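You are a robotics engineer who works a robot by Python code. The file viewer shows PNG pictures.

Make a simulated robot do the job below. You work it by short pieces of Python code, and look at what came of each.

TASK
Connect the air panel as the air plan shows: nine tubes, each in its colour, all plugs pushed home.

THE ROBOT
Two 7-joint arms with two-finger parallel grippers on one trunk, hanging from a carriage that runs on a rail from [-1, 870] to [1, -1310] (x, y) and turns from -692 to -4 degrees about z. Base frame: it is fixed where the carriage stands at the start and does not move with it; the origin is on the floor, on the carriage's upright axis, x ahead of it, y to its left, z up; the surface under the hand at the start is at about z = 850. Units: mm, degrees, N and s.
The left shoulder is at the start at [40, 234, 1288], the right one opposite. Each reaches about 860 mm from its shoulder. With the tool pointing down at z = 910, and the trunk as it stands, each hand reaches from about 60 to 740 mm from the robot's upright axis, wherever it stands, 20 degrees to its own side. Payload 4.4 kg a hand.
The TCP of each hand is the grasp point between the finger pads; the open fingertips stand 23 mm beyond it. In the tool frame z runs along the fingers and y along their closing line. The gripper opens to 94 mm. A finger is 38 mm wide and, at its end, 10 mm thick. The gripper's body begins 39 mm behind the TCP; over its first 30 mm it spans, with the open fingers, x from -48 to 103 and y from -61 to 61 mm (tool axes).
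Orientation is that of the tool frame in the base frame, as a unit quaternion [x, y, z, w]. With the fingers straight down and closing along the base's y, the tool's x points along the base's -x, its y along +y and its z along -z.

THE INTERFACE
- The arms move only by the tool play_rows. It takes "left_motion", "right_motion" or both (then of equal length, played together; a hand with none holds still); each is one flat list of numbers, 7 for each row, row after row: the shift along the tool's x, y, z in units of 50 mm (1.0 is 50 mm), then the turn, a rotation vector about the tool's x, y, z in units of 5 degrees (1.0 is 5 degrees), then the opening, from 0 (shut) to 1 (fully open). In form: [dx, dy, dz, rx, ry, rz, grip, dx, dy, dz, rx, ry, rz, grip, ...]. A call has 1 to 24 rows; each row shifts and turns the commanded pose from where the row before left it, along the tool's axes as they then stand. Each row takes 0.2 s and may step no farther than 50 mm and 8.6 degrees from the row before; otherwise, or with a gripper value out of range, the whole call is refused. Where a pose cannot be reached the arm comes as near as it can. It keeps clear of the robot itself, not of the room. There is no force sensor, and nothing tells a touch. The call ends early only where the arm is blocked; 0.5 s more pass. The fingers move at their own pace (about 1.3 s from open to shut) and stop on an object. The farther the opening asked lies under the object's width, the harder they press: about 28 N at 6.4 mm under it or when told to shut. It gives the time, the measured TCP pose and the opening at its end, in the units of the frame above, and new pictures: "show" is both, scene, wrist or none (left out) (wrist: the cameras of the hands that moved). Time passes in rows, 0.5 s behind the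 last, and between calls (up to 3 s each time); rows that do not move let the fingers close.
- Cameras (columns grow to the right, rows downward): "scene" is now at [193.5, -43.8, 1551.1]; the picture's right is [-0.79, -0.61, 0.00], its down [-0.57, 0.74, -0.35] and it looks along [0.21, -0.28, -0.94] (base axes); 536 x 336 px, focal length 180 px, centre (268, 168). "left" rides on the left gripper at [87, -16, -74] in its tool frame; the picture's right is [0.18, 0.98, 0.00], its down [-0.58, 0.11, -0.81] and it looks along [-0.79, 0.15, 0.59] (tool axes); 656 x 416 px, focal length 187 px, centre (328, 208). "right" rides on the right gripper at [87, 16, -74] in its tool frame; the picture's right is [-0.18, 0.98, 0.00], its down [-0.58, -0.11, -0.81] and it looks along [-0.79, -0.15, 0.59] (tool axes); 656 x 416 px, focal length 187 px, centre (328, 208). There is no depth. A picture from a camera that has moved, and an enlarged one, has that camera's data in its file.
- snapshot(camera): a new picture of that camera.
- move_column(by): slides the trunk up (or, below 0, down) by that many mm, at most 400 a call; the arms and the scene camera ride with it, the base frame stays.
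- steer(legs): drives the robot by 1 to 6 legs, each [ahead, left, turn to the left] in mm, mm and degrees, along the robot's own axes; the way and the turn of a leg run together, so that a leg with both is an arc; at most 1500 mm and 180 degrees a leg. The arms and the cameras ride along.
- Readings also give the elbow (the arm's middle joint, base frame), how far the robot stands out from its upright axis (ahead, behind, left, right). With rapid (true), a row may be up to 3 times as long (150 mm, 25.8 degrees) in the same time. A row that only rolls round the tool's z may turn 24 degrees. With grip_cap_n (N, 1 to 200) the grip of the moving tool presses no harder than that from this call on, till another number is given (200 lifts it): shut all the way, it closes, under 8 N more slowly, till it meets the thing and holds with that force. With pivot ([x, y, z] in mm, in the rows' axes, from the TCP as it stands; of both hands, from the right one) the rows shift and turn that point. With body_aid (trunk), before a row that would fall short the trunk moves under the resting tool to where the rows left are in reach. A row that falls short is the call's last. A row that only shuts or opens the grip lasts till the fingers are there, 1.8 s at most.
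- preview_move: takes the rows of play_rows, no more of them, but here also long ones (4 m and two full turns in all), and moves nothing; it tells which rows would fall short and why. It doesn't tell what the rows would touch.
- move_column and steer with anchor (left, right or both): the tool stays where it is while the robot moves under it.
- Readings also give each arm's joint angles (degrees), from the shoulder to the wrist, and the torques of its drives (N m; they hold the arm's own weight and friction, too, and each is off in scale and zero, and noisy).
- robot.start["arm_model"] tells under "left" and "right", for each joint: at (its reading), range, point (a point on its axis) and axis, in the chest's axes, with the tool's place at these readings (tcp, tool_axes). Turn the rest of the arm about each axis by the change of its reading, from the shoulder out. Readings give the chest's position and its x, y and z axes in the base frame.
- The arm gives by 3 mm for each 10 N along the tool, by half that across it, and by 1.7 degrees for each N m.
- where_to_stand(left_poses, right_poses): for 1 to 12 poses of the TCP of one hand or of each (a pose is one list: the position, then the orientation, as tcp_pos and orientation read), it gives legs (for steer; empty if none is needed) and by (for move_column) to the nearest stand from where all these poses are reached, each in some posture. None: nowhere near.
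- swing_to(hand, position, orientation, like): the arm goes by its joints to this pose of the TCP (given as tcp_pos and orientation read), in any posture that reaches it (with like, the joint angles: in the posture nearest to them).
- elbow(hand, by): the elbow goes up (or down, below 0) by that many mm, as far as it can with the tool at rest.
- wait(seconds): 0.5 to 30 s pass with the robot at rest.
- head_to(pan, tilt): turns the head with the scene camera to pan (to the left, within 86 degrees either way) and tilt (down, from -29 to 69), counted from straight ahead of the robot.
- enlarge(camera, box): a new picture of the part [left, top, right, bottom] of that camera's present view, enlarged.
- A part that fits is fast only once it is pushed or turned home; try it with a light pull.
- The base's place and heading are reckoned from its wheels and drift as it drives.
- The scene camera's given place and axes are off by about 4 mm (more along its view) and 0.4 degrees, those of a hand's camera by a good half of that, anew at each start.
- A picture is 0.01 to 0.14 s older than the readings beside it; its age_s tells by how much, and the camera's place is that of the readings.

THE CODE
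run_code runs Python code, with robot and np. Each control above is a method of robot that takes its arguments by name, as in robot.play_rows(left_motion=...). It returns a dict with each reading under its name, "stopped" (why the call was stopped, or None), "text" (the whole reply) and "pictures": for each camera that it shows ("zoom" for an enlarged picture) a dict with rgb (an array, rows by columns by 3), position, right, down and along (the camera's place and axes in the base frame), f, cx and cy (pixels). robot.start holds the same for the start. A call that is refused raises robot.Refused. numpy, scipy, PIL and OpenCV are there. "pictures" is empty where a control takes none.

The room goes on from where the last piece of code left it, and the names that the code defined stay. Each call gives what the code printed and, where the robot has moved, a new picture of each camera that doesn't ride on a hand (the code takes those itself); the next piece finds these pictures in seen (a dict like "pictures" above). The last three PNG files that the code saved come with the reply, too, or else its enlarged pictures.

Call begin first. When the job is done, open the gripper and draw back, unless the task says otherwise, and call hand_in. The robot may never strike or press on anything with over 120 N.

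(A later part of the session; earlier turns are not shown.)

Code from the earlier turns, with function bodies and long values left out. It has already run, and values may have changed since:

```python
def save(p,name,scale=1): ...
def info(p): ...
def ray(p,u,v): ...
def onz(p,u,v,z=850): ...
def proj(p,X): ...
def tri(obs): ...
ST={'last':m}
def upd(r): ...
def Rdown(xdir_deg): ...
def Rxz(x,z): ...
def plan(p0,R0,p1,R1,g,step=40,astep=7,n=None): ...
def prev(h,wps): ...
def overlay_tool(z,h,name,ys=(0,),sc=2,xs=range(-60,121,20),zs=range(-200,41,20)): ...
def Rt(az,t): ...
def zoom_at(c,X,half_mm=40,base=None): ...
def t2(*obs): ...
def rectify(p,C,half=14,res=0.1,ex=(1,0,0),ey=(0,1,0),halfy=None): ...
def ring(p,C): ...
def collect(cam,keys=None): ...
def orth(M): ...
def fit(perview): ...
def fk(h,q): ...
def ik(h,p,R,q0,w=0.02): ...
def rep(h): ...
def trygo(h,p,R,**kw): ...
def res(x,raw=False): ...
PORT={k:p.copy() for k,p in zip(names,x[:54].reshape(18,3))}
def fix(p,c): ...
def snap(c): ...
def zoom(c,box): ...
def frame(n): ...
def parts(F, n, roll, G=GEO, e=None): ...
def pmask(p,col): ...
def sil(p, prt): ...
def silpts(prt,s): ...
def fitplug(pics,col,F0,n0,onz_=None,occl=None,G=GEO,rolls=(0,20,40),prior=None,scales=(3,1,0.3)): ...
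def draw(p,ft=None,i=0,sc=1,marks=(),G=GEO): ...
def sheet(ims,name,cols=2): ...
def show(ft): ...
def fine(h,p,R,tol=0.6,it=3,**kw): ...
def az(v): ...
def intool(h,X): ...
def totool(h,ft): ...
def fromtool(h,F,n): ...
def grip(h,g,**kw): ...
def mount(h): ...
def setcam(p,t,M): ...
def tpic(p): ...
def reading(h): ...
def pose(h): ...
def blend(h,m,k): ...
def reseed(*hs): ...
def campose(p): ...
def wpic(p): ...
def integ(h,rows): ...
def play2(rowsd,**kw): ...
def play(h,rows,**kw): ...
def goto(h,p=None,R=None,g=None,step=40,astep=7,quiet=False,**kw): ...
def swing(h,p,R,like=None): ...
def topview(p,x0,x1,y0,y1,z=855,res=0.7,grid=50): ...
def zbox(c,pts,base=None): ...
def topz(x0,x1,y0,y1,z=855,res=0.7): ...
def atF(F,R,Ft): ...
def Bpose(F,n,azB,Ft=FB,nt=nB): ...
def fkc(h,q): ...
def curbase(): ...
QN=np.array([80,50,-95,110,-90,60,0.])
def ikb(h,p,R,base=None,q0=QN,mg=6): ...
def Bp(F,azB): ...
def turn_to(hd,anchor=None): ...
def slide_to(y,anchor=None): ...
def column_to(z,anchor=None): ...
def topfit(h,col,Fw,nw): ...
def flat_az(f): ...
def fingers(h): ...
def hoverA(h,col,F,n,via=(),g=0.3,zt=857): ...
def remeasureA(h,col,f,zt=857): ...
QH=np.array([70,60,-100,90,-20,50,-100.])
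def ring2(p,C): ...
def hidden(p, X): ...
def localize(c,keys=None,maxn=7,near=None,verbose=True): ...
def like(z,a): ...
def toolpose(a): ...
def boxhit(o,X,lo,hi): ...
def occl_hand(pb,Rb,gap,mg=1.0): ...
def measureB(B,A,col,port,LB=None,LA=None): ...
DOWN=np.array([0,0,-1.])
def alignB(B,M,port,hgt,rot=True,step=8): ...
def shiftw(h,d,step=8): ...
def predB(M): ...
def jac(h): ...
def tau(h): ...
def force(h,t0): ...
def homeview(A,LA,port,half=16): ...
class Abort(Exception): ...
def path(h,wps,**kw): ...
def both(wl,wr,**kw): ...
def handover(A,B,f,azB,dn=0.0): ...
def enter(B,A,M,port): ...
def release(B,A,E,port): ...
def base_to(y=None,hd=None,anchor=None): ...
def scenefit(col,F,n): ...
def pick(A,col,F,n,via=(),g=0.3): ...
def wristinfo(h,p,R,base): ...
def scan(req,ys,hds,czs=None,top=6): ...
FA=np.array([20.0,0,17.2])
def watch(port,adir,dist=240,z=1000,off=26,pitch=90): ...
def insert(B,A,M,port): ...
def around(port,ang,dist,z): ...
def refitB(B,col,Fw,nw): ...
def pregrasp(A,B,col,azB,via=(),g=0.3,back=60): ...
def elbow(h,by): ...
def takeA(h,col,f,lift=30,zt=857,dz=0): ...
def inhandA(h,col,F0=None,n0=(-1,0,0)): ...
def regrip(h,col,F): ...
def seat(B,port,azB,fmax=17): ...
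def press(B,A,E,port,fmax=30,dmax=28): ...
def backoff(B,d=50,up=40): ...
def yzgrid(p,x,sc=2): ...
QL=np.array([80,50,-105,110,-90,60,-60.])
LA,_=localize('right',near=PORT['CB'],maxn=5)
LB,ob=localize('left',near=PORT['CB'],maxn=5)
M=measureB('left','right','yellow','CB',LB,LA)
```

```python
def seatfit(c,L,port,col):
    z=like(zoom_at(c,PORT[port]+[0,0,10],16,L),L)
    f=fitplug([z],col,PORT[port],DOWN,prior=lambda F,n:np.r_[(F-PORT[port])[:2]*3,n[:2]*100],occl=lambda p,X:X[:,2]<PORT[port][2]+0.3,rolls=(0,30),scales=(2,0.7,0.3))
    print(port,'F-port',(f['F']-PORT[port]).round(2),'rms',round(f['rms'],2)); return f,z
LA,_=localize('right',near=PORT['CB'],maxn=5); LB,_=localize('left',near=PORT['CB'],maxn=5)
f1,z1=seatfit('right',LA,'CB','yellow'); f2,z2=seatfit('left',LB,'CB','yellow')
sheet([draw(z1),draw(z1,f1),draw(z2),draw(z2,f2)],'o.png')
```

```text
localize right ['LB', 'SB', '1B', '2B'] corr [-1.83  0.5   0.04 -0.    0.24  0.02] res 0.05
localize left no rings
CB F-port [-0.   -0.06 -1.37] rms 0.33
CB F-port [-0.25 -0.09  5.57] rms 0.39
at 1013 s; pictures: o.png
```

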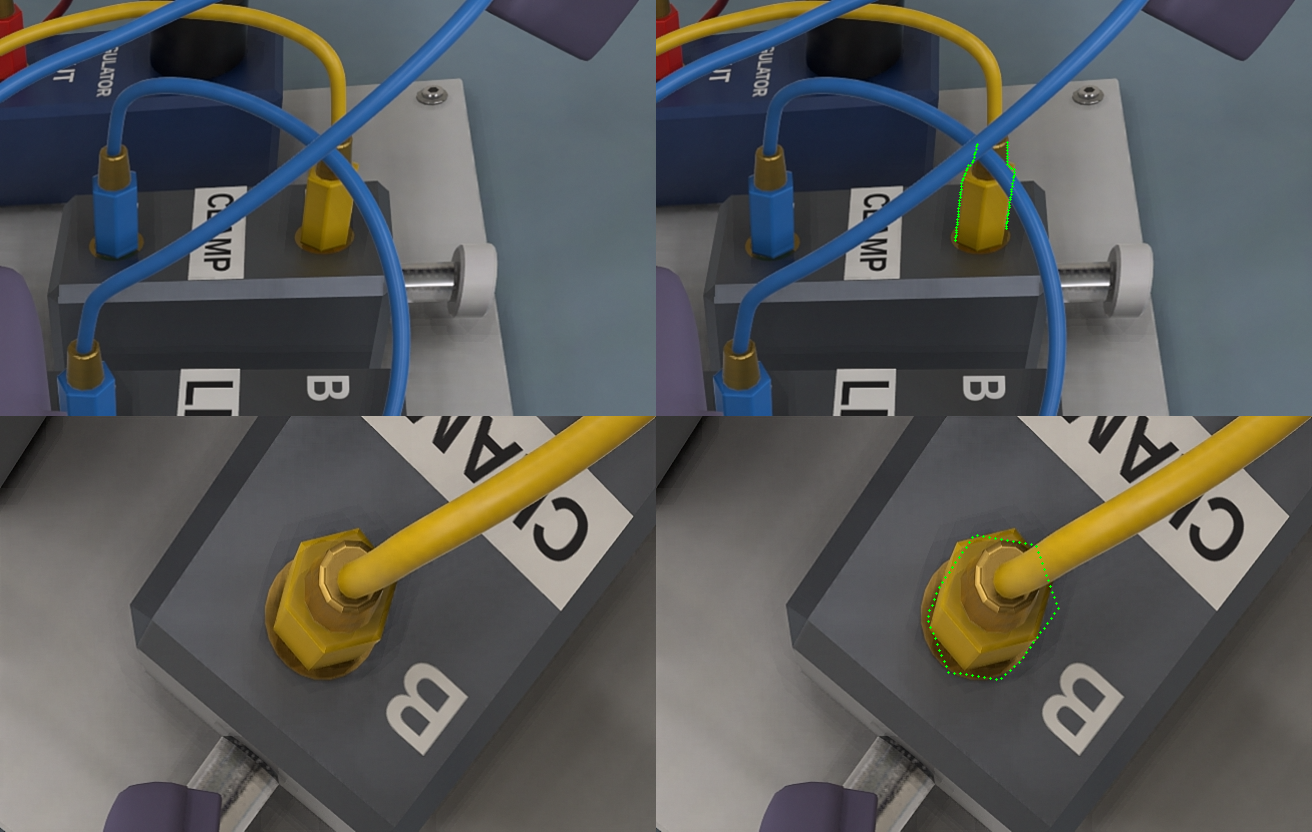

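```python
H2=np.array([235,65,1000.]); azB2=-112
pH,RH=atF(H2,Rt(4,90),FA); pB,RB=Bp(H2,azB2); pI,RI=Bp(PORT['2B']+[0,0,15],azB2)
pW,RW=watch('2B',175,170,960,26)
qR=np.array(ST['last']['right_joint angles']); print(qR)
o=scan([('left',pB,RB,QL),('left',pI,RI,QL),('right',pH,RH,qR),('right',pW,RW,qR),('right',pose('right')[0],pose('right')[1],qR)],[380,440,500,560],[-110,-100,-90,-80,-70],top=6)
print(ST['last'].keys()); print({k:v for k,v in ST['last'].items() if 'stand' in k or 'out' in k})
```

```text
[  83.7   14.6 -123.1   93.8 -147.9  -45.1   37.9]
14 [ 560.  -70. 1279.] [  85.   34. -102.  108. -124.   50.   45.] [  76.   11. -105.   85. -130.   46.   51.] [  77.   22. -123.   86. -106.  -38.    4.] [  73.   48. -125.   74. -157.  -72.   38.] [  80.   33. -123.   47. -147.  -75.   55.]
12 [ 500.  -70. 1279.] [  84.   39. -103.  120. -130.   53.   53.] [  75.   16. -105.   99. -139.   52.   60.] [  76.   22. -123.   96.  -94.  -37.  -13.] [  73.   53. -125.   87. -158.  -64.   33.] [  83.   42. -123.   69. -148.  -63.   47.]
10 [ 440.  -70. 1279.] [  82.   45. -103.  131. -136.   58.   58.] [  72.   21. -105.  111. -146.   59.   66.] [  75.   21. -124.  104.  -81.  -39.  -30.] [  71.   57. -126.   99. -159.  -56.   27.] [  84.   48. -123.   85. -147.  -54.   41.]
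10 [ 500.  -80. 1279.] [  83.   52. -104.  128. -135.   56.   58.] [  75.   28. -105.  107. -144.   55.   67.] [  76.   11. -123.   87. -103.  -35.   -2.] [  74.   40. -126.   79. -159.  -67.   38.] [  82.   26. -123.   56. -148.  -68.   52.]
8 [ 440.  -80. 1279.] [  78.   57. -101.  138. -141.   62.   62.] [  72.   31. -106.  118. -150.   62.   73.] [  75.   11. -123.   97.  -90.  -34.  -19.] [  74.   44. -126.   92. -160.  -58.   33.] [  84.   33. -123.   75. -148.  -58.   45.]
6 [ 500.  -90. 1279.] [  80.   66. -102.  135. -139.   58.   62.] [  74.   40. -105.  115. -148.   58.   74.] [  76.   -0. -123.   78. -114.  -35.   11.] [  74.   26. -124.   69. -161.  -71.   43.] [  78.    7. -123.   35. -150.  -77.   60.]
dict_keys(['stopped', 'text', 'clock', 'left_tcp_pos', 'left_orientation', 'left_finger_gap', 'left_joint angles', 'left_joint torques', 'left_elbow', 'right_tcp_pos', 'right_orientation', 'right_finger_gap', 'right_joint angles', 'right_joint torques', 'right_elbow', "left joints allow a turn about the tool's z of", 'trunk travel left (down, up)', 'robot x, y, heading', 'stands out', 'chest position', 'chest axes', 'head pan, tilt', 'pictures'])
{"left joints allow a turn about the tool's z of": [60.0, -290.0], 'stands out': [548.0, 94.0, 635.0, 379.0]}
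at 1013 s; pictures: none, as the robot has not moved
```

```python
path('left',[(np.array([300,-280,1080.]),Rt(125,35)),(np.array([400,-230,1140.]),Rt(175,35))],step=40)
base_to(380,None,anchor='right'); base_to(None,-92,anchor='both')
path('right',[(np.array([40,-40,1050.]),Rt(5,90))],step=30)
base_to(530,None,anchor='right'); base_to(None,-76,anchor='both')
rep('left'); rep('right')
path('right',[(np.array([130,50,1030.]),Rt(4,90)),(pH,RH)],step=25)
sheet([draw(snap('right')),draw(snap('left'))],'o.png'); topz(-100,420,-300,160,z=950).save('t.png')
```

```text
left at [ 400.  -230.6 1141.1] err [ 0.  -0.6  1.1] ang 0.56 gap 25.6 J [72, 96, -75, 103, -54, 78, -77] elb [582, 74, 1289]
slide [ 378.8 -104.9 1279.1] None [401.9, -111.6, 1141.5] [1.8, -148.2, 1036.2]
turn [ 378.7  -91.9 1279.1] None [401.5, -111.6, 1141.3] [2.3, -148.1, 1036.1]
right at [  39.1  -39.3 1050.7] err [-0.9  0.7  0.7] ang 0.3 gap 4.8 J [79, 28, -116, 105, -137, -29, 24] elb [-402, 18, 1205]
slide [ 527.7  -92.  1279.1] None [398.5, 37.3, 1140.9] [37.1, -40.3, 1048.4]
turn [ 528.6  -76.  1277.9] None [398.3, 37.0, 1141.2] [36.9, -40.6, 1048.4]
left [398.3, 37.0, 1141.2] [0.039, 0.953, 0.018, -0.299] J [79.6, 48.1, -73.6, 80.1, -64.3, 89.9, -75.9] elb [553.9, 346.6, 1238.7] gap 25.6 stop None
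right [36.9, -40.6, 1048.4] [0.708, 0.033, 0.705, -0.031] J [85.9, 38.7, -122.6, 88.1, -137.8, -44.8, 35.3] elb [-350.1, 81.3, 1238.1] gap 4.8 stop None
right at [218.7  63.3 981.1] err [ 0.9 -0.5  1.1] ang 0.34 gap 4.8 J [67, 19, -107, 85, -125, -25, 12] elb [-231, 89, 1130]
at 1032 s; pictures: scene, o.png, t.png
```

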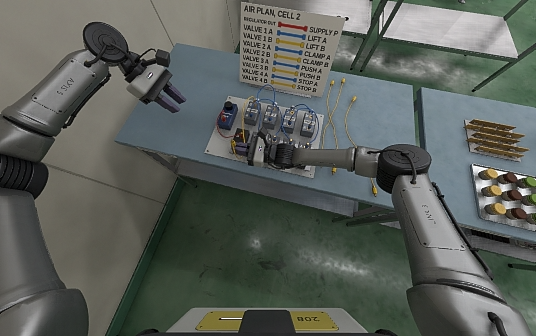

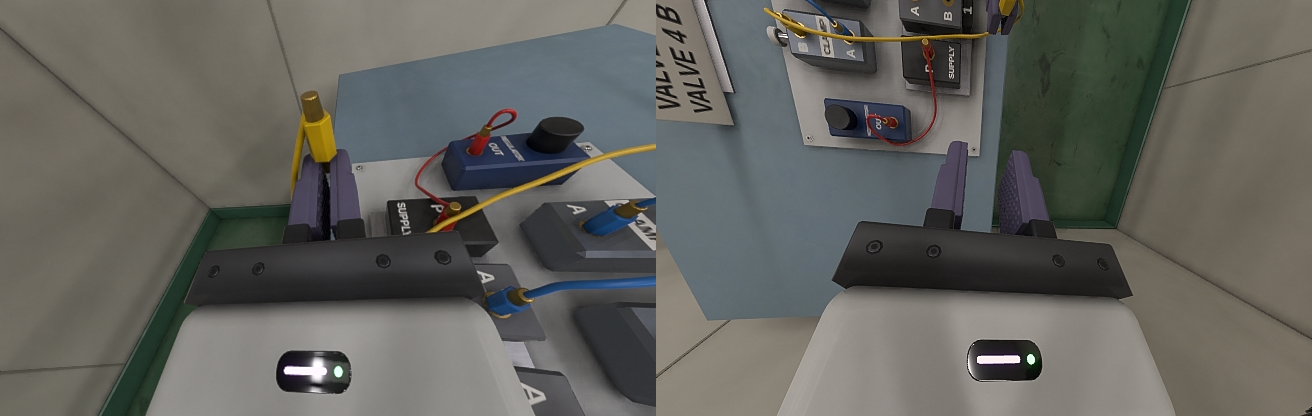

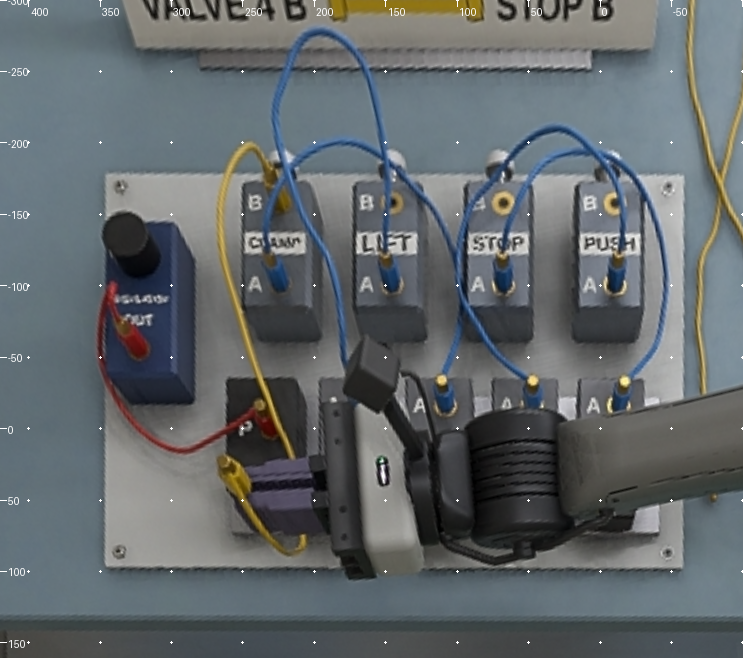

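```python
path('right',[atF([130,70,1020],Rt(-5,90),FA),atF([120,110,1020],Rt(-10,90),FA)],step=20)
sheet([draw(snap('right')),draw(snap('left')),draw(zoom_at('scene',[170,0,980],130))],'o.png')
```

```text
right at [ 104.2  110.8 1002.1] err [ 1.1 -2.2  2.1] ang 0.4 gap 4.8 J [26, 35, -61, 114, -113, 5, -26] elb [-368, 230, 996]
at 1035 s; pictures: scene, o.png
```

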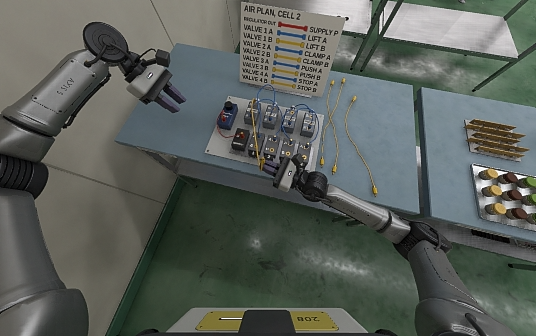

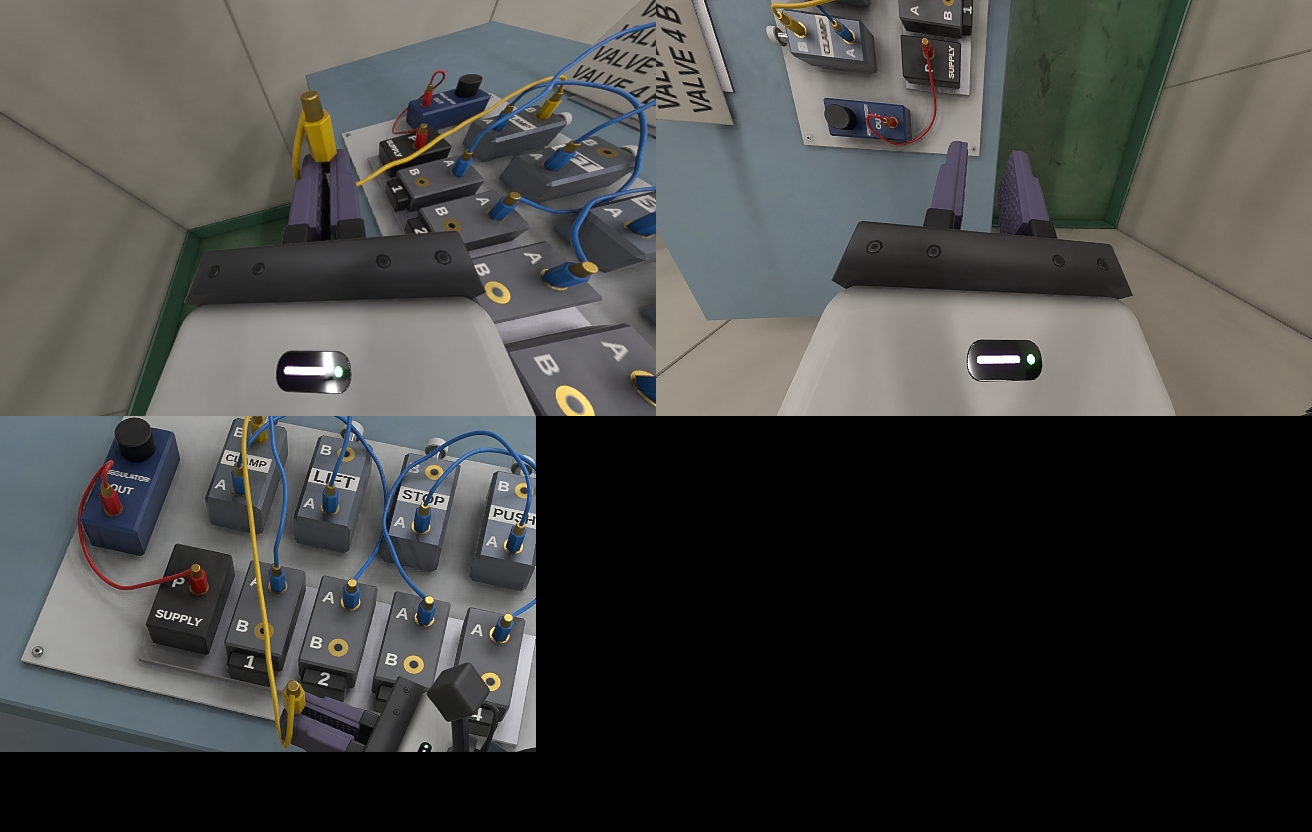

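```python
path('right',[atF([125,100,1020],Rt(-25,60),FA),atF([135,95,1020],Rt(-40,25),FA)],step=20)
sheet([draw(snap('right')),draw(snap('left')),draw(zoom_at('scene',[170,0,980],130))],'o.png')
```

```text
right at [ 115.5  110.8 1025.9] err [-0.  -0.5 -1.2] ang 0.23 gap 4.8 J [36, 10, -50, 119, -150, 107, 29] elb [-207, 191, 990]
at 1037 s; pictures: scene, o.png
```

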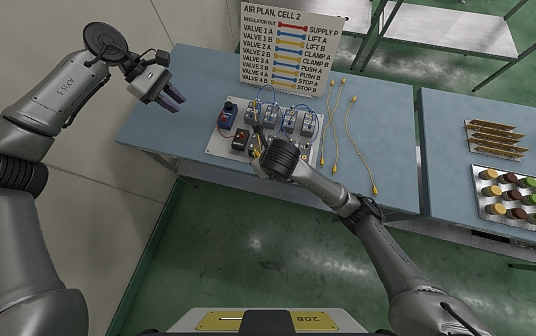

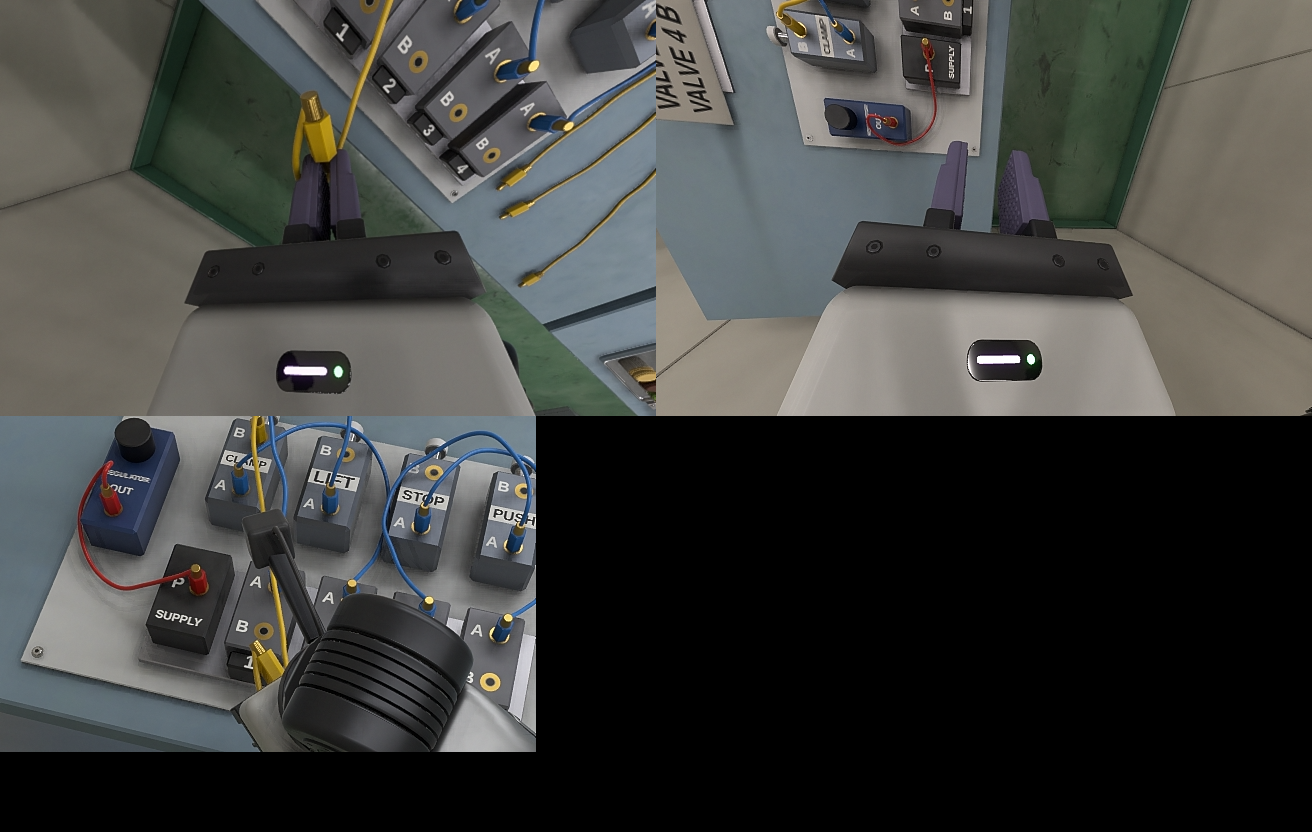

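```python
path('left',[(np.array([330,160,1040.]),Rt(200,60))],step=30)
X=np.array([135,95,1010.])
sheet([draw(snap('left')),draw(zoom_at('left',X,70)),draw(zoom_at('right',X,50)),draw(zoom_at('scene',X,70))],'o.png')
```

```text
left at [ 331.7  158.8 1040.5] err [ 1.7 -1.2  0.5] ang 0.26 gap 25.6 J [50, 68, -68, 114, -54, 42, -69] elb [598, 499, 1181]
at 1039 s; pictures: scene, o.png
```

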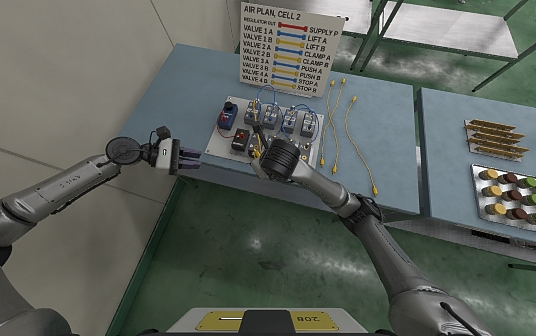

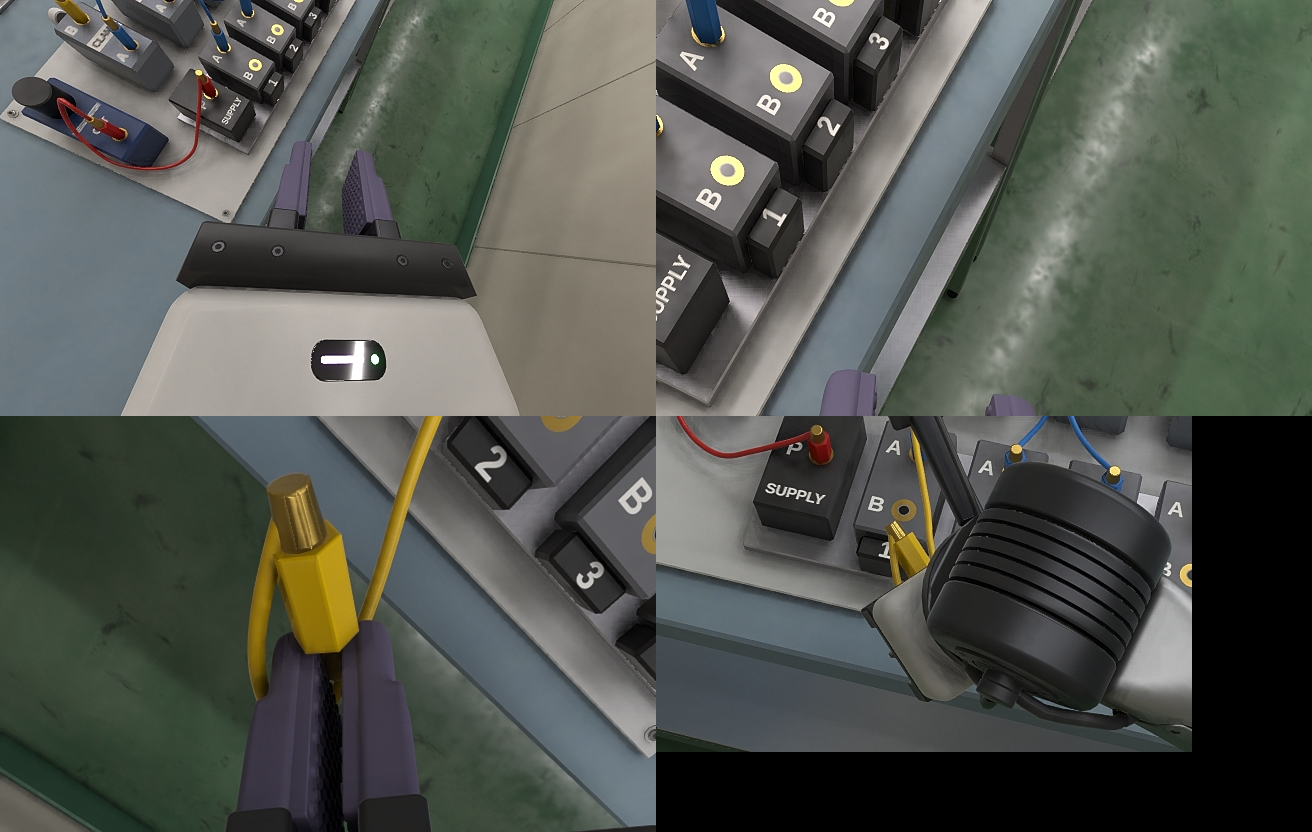

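```python
path('left',[(np.array([310,160,960.]),Rt(205,88))],step=30)
sheet([draw(snap('left')),draw(zoom_at('left',X,60))],'o.png')
```

```text
left at [309.7 162.  959.9] err [-0.3  2.  -0.1] ang 0.4 gap 25.6 J [21, 57, -52, 100, -20, 43, -112] elb [555, 520, 1078]
at 1041 s; pictures: scene, o.png
```

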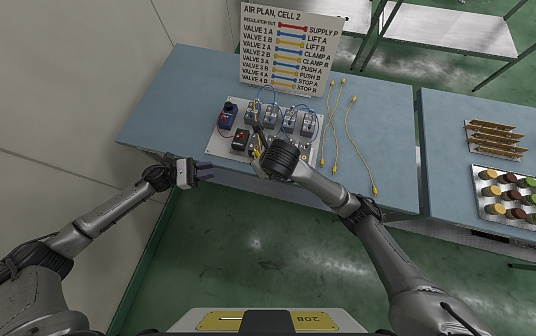

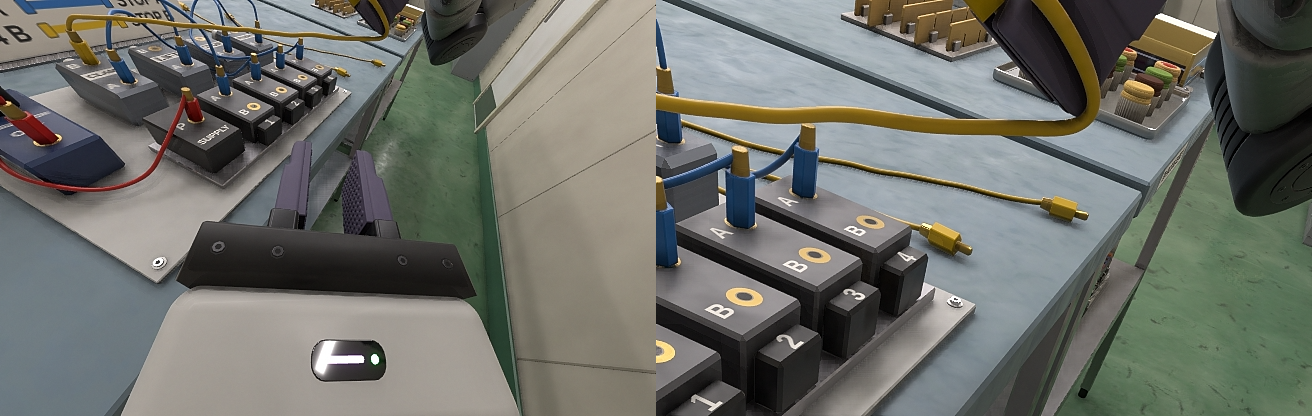

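```python
elbow('right',200)
path('left',[(np.array([350,160,1010.]),Rt(205,88))],step=30)
path('right',[atF([150,60,1045],Rt(-55,5),FA),atF([165,20,1050],Rt(-60,0),FA)],step=15)
X=np.array([165,20,1020.])
sheet([draw(snap('left')),draw(zoom_at('left',X,70)),draw(snap('right'))],'o.png')
```

```text
right [114.5, 111.5, 1025.9] [0.918, -0.332, 0.203, 0.072] J [74.5, 23.6, -92.0, 119.4, -128.2, 77.7, 62.3] elb [-254.7, 71.7, 1181.9] gap 4.8 stop None
left at [ 348.9  158.6 1010.1] err [-1.1 -1.4  0.1] ang 0.47 gap 25.6 J [24, 63, -49, 102, -19, 47, -108] elb [572, 528, 1112]
right at [ 155.4   37.9 1066.5] err [ 0.4  0.6 -0.7] ang 0.4 gap 4.8 J [80, 11, -84, 88, -100, 92, 60] elb [-171, 64, 1218]
at 1045 s; pictures: scene, o.png
```

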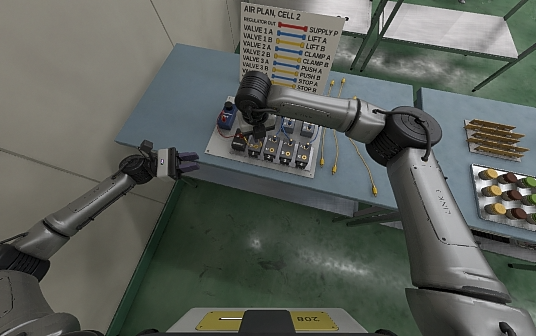

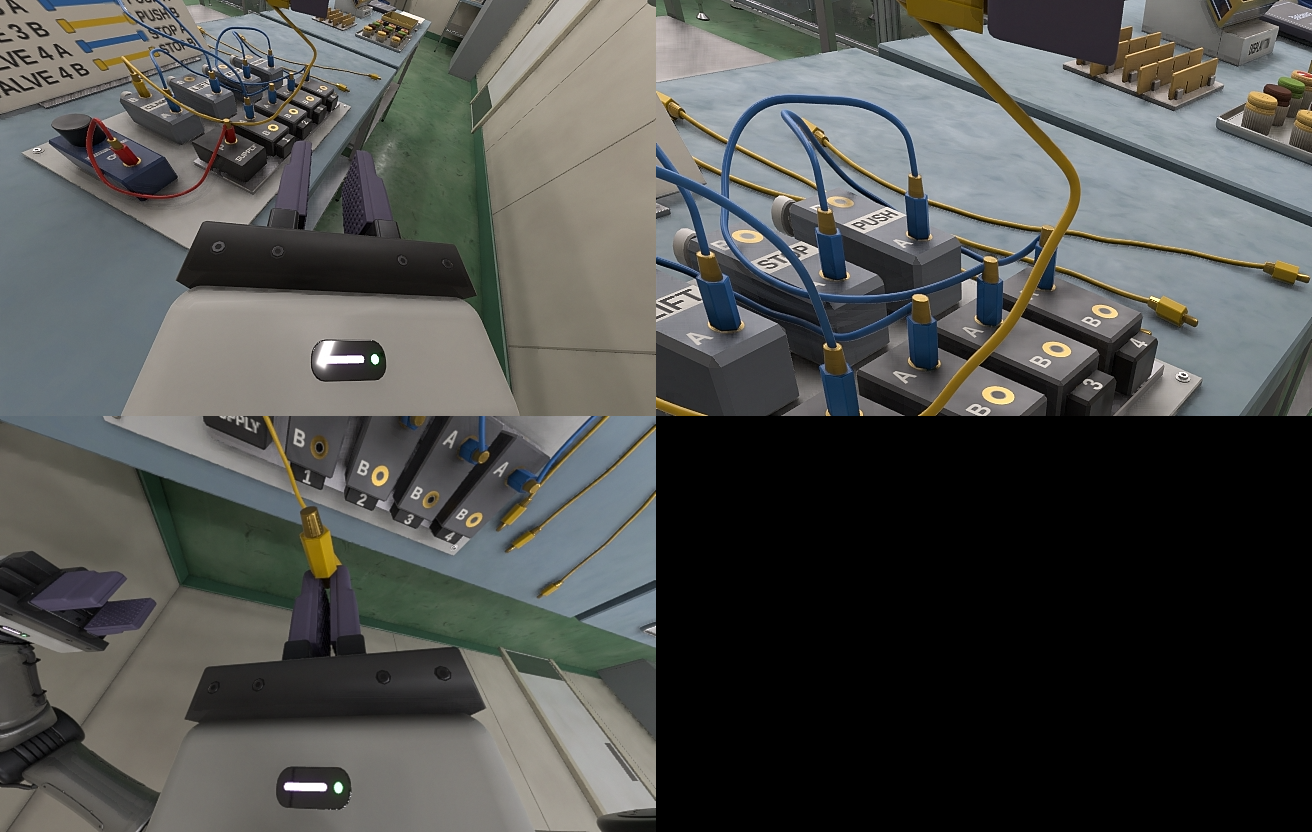

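```python
CT=FA+np.array([32,0,0.])
path('left',[(np.array([430,130,1010.]),Rt(200,88))],step=30)
path('right',[atF([200,80,1045],Rt(-60,0),CT),atF([225,140,1035],Rt(-60,5),CT)],step=12)
X=np.array([225,110,1010.])
sheet([draw(snap('left')),draw(zoom_at('left',X,70)),draw(snap('right'))],'o.png')
```

```text
left at [ 428.4  129.9 1010.7] err [-1.6 -0.1  0.7] ang 0.32 gap 25.6 J [32, 60, -50, 83, -19, 67, -105] elb [569, 499, 1114]
right at [ 196.5  185.8 1048.8] err [-1.8 -0.4  1.2] ang 0.31 gap 4.8 J [77, 2, -88, 105, -107, 93, 86] elb [-113, 82, 1196]
at 1050 s; pictures: scene, o.png
```

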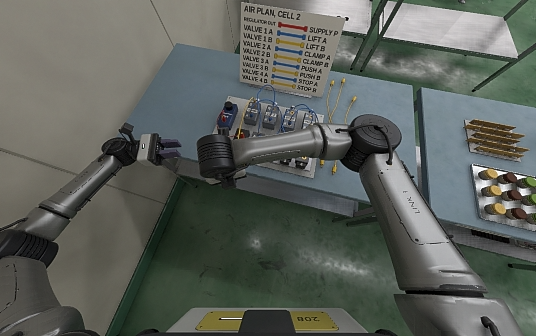

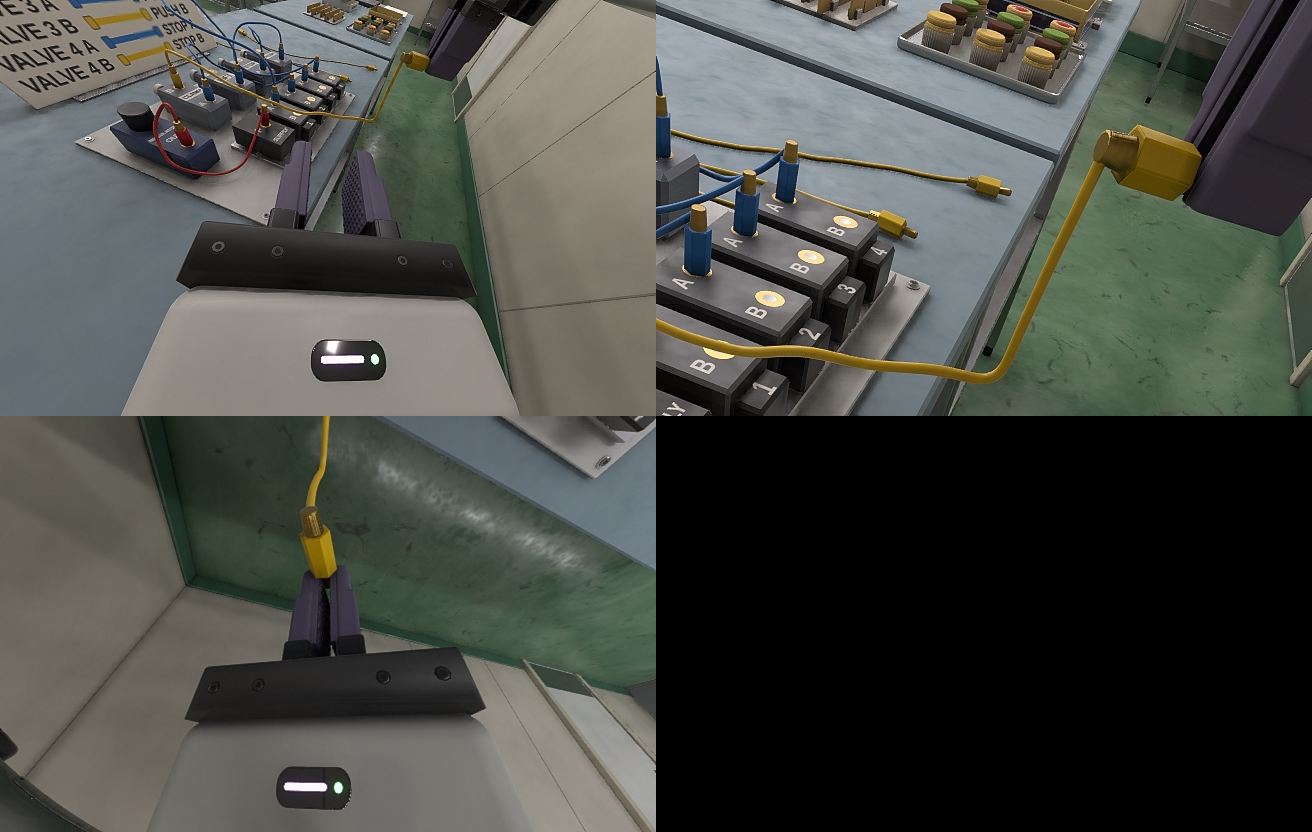

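```python
t0=tau('right'); d=np.array([-0.03,0.94,0.33]); ims=[]
for i in range(4):
    shiftw('right',d*8,step=4); F=force('right',t0); print(i,F.round(1),round(F@d,1))
    ims.append(draw(zoom_at('left',np.array([225,40,990.]),130)))
    if F@d<-4: break
sheet(ims,'o.png')
```

```text
0 [-0.2 -0.9  0.2] -0.8
1 [0.9 0.1 0.6] 0.2
2 [ 0.3 -0.3  0.2] -0.3
3 [-0.2 -0.2  1.1] 0.1
at 1053 s; pictures: scene, o.png
```

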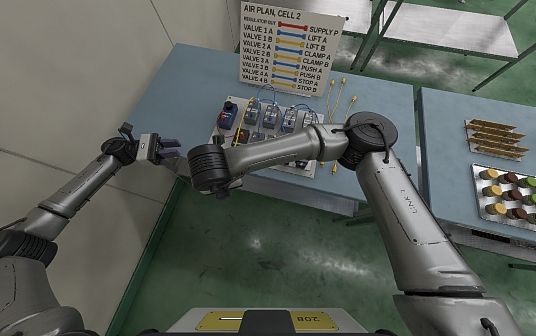

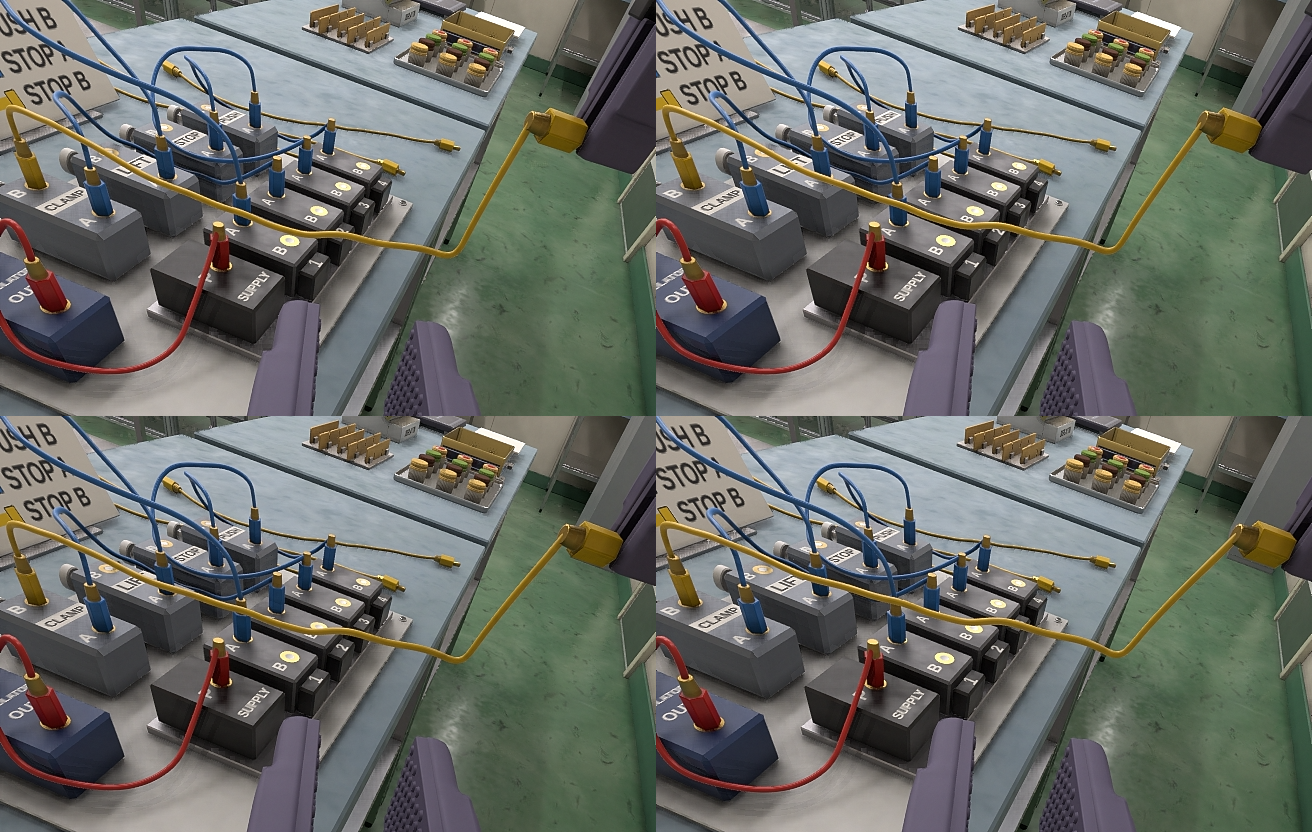

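```python
ims=[]
for i in range(4):
    shiftw('right',d*6,step=3); F=force('right',t0); print(i,F.round(1),round(F@d,1))
    ims.append(draw(zoom_at('left',np.array([225,60,990.]),150)))
    if F@d<-2.0: break
sheet(ims,'o.png'); p,R=pose('right'); print(p+R.apply(CT),np.linalg.norm(p+R.apply(CT)-PORT['CB']-[0,0,32]))
```

```text
0 [0.2 0.2 1.5] 0.7
1 [-0.1 -0.3  1.8] 0.3
2 [1.2 0.2 0.3] 0.3
3 [ 0.7 -0.8  0.2] -0.7
[ 222.441  193.378 1054.23 ] 415.2103919820079
at 1057 s; pictures: scene, o.png
```

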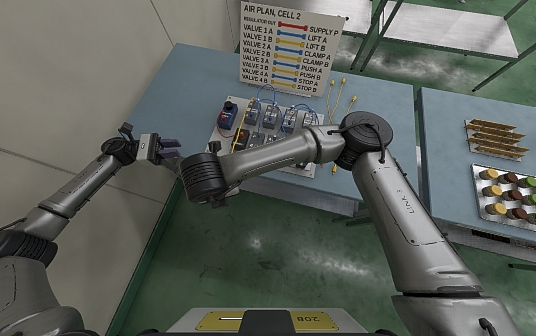

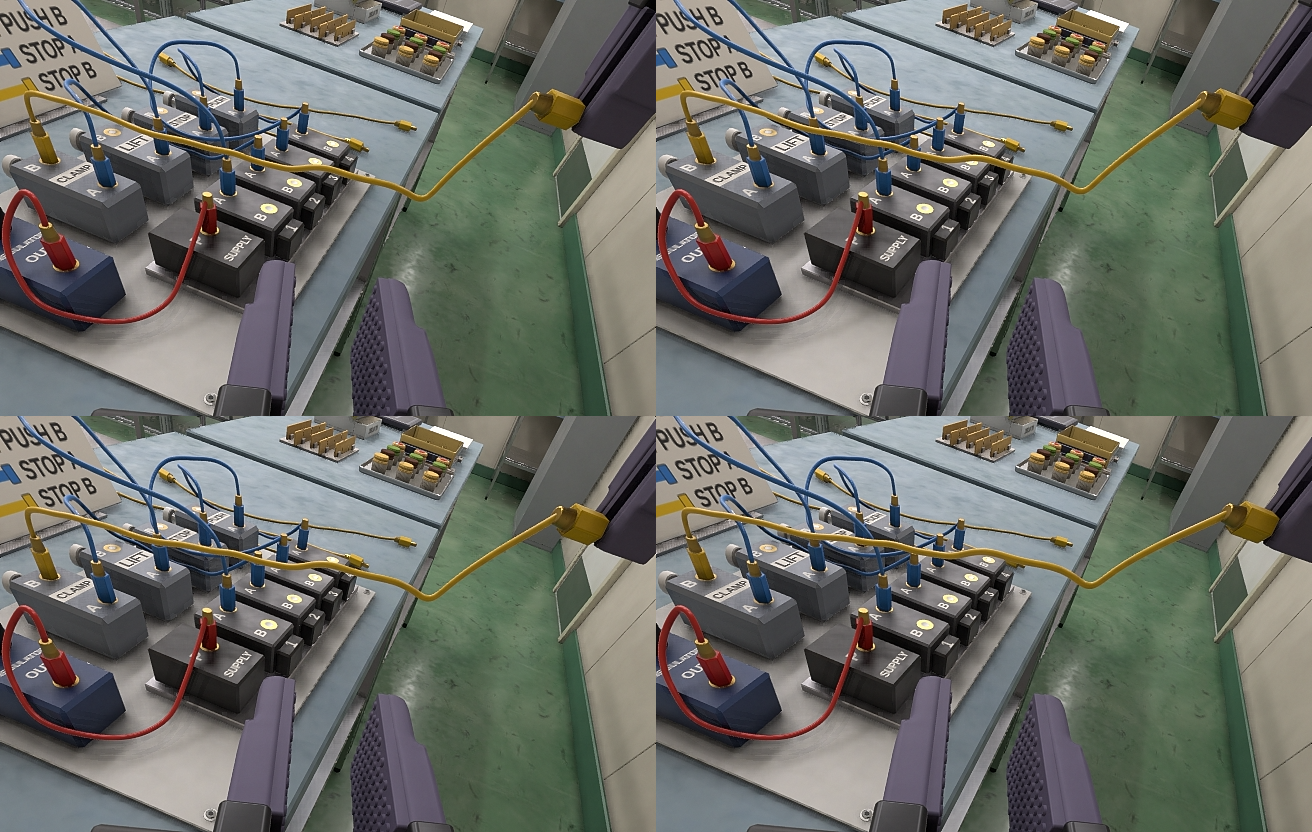

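```python
ims=[]
for i in range(3):
    shiftw('right',d*5,step=3); F=force('right',t0); print(i,F.round(1),round(F@d,1))
    ims.append(draw(zoom_at('left',np.array([225,60,990.]),150)))
    if F@d<-1.8: break
p,R=pose('right'); C=p+R.apply(CT); print(C,np.linalg.norm(C-PORT['CB']-[0,0,32]))
sheet(ims,'o.png')
C2=np.array([245,175,1035.])
wps=[atF(C2+[-10,5,10],Rt(-45,15),CT),atF(C2,Rt(-20,50),CT),atF(C2,Rt(4,90),CT)]
print(prev('right',wps))
H2=C2-[0,0,32]; pH,RH=atF(H2,Rt(4,90),FA); pB,RB=Bp(H2,azB2)
qR=np.array(ST['last']['right_joint angles'])
o=scan([('left',pB,RB,QL),('left',pI,RI,QL),('right',pH,RH,QH),('right',*wps[1],QN)],[530,590,650],[-100,-90,-80,-70],top=6)
```

```text
0 [ 0.3 -0.6  0.5] -0.5
1 [ 0.6 -1.6 -0.1] -1.5
2 [ 0.3 -0.9  2.8] 0.1
[ 222.431  206.756 1059.293] 429.4822723227275
every row is in reach
26 [ 650.  -80. 1276.] [  85.   50. -103.  121. -129.   52.   53.] [  78.   15. -105.   72. -120.   41.   43.] [  62.   14.  -98.   79.   29.   23. -146.] [  72.   16.  -96.  103. -143.   42.   45.]
24 [ 650.  -90. 1276.] [  84.   64. -104.  128. -133.   54.   57.] [  78.   29. -105.   84. -128.   43.   53.] [  62.    2.  -99.   69.   15.   28. -132.] [  69.    6.  -93.   95. -135.   41.   32.]
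12 [ 650. -100. 1276.] [  84.   79. -106.  135. -137.   54.   60.] [  78.   43. -105.   94. -134.   45.   60.] [  61.  -11. -100.   57.    5.   35. -123.] [  71.   -5.  -96.   87. -127.   37.   24.]
8 [ 590.  -80. 1276.] [  84.   55. -104.  132. -135.   57.   58.] [  77.   21. -104.   88. -132.   46.   55.] [  58.   16.  -97.   90.   42.   15. -164.] [  69.   15.  -96.  112. -151.   50.   53.]
8 [ 590.  -90. 1276.] [  82.   69. -104.  139. -140.   58.   62.] [  77.   34. -105.   98. -137.   49.   63.] [  59.    5.  -98.   82.   20.   18. -141.] [  69.    6.  -97.  105. -145.   47.   45.]
6 [ 650.  -70. 1276.] [  86.   37. -103.  112. -124.   50.   47.] [  77.   -0. -105.   59. -111.   39.   30.] [  62.   27.  -98.   89.   48.   21. -166.] [  71.   28.  -96.  111. -149.   46.   54.]
at 1059 s; pictures: scene, o.png
```

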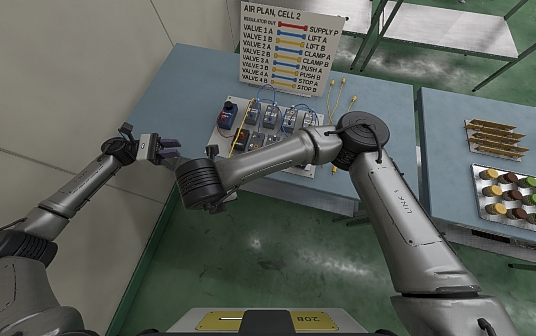

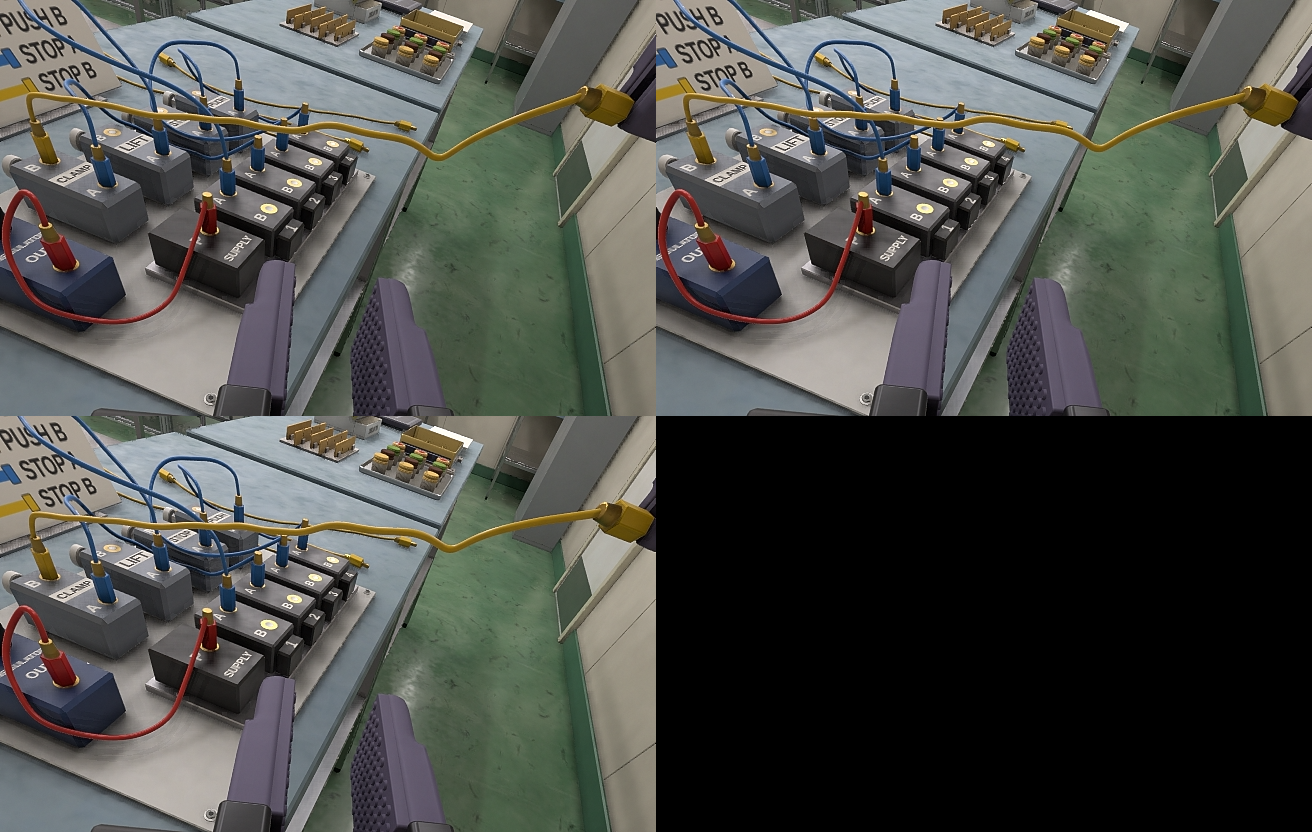

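```python
C2=np.array([245,188,1030.])
path('right',[atF(C2+[-10,0,10],Rt(-50,10),CT)],step=12)
base_to(650,None,anchor='both'); base_to(None,-82,anchor='both')
path('right',[atF(C2,Rt(-20,50),CT),atF(C2,Rt(4,90),CT)],step=12)
sheet([draw(snap('left')),draw(zoom_at('left',C2-[0,40,30],80)),draw(snap('right'))],'o.png')
```

```text
right at [ 200.5  228.5 1047.8] err [ 0.3 -1.  -0.1] ang 0.15 gap 4.8 J [78, 0, -91, 111, -111, 91, 85] elb [-99, 84, 1199]
slide [ 647.5  -76.  1277.9] None [428.3, 128.6, 1011.1] [200.4, 228.0, 1048.5]
turn [ 648.   -82.  1277.9] None [428.6, 129.0, 1010.6] [199.9, 229.7, 1047.8]
right at [228.7 185.5 978.7] err [ 0.9 -1.3  0.7] ang 0.18 gap 4.8 J [64, 11, -103, 78, -140, -24, 26] elb [-225, 240, 1111]
at 1068 s; pictures: scene, o.png
```

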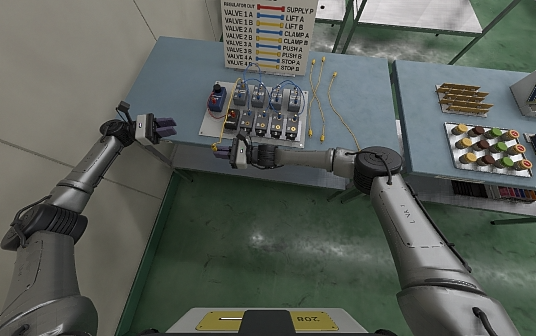

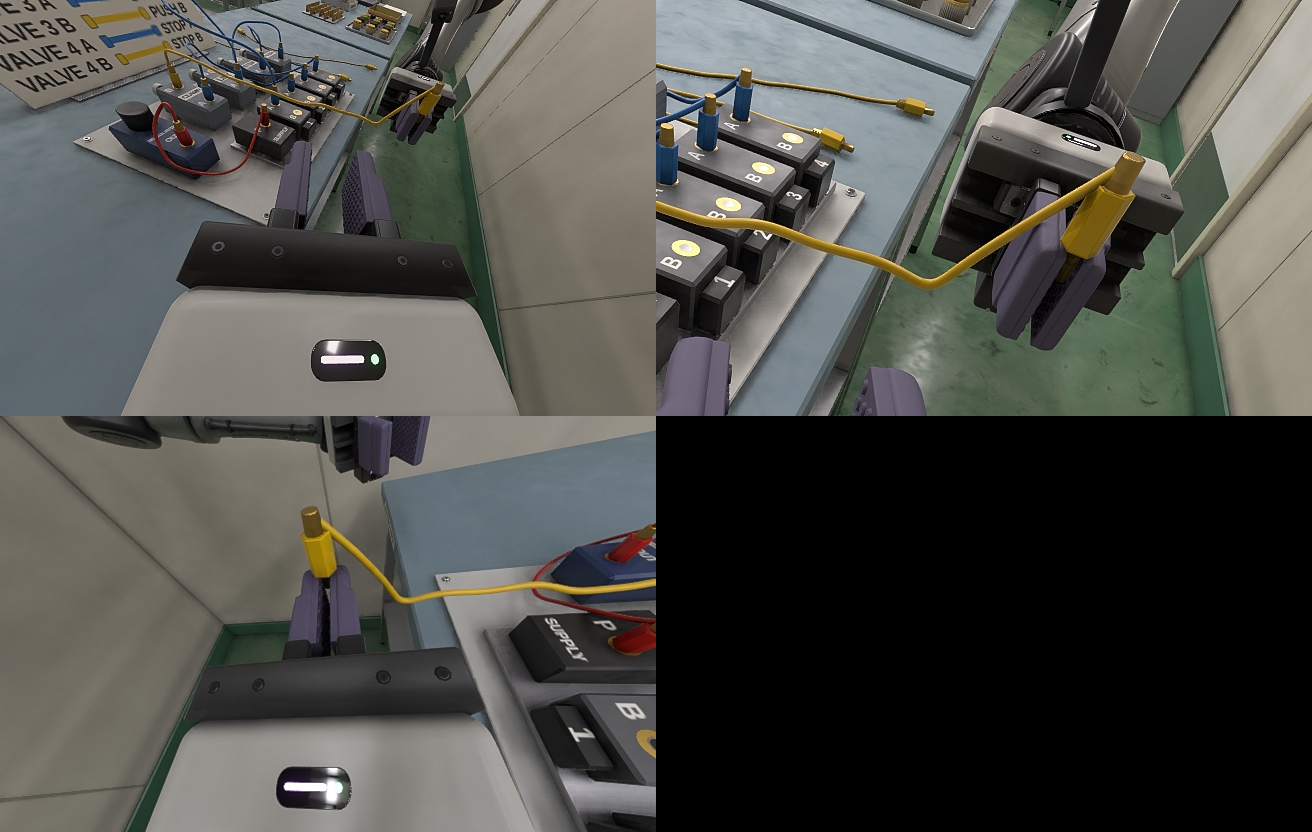

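```python
azB2=-106
via=[(np.array([400,220,1060.]),Rt(215,55)),(np.array([310,280,1050.]),Rt(245,38))]
fH=pregrasp('right','left','yellow',azB2,via=via)
```

```text
inhand A {'F': array([20.06,  0.35, 18.57]), 'n': array([-1.   , -0.003, -0.023]), 'roll': 3.1, 'rms': 0.248, 'N': [97]}
left at [ 264.1  249.4 1032.2] err [-1.   0.8 -1. ] ang 0.36 gap 28.4 J [53, 60, -71, 135, -138, 67, 52] elb [571, 512, 1164]
refit {'F': array([244.65, 186.39, 998.33]), 'n': array([ 0.003,  0.006, -1.   ]), 'roll': 2.9, 'rms': 0.174, 'N': [68]} shift [-2.1 -1.1  0. ]
at 1071 s; pictures: scene, o.png
```

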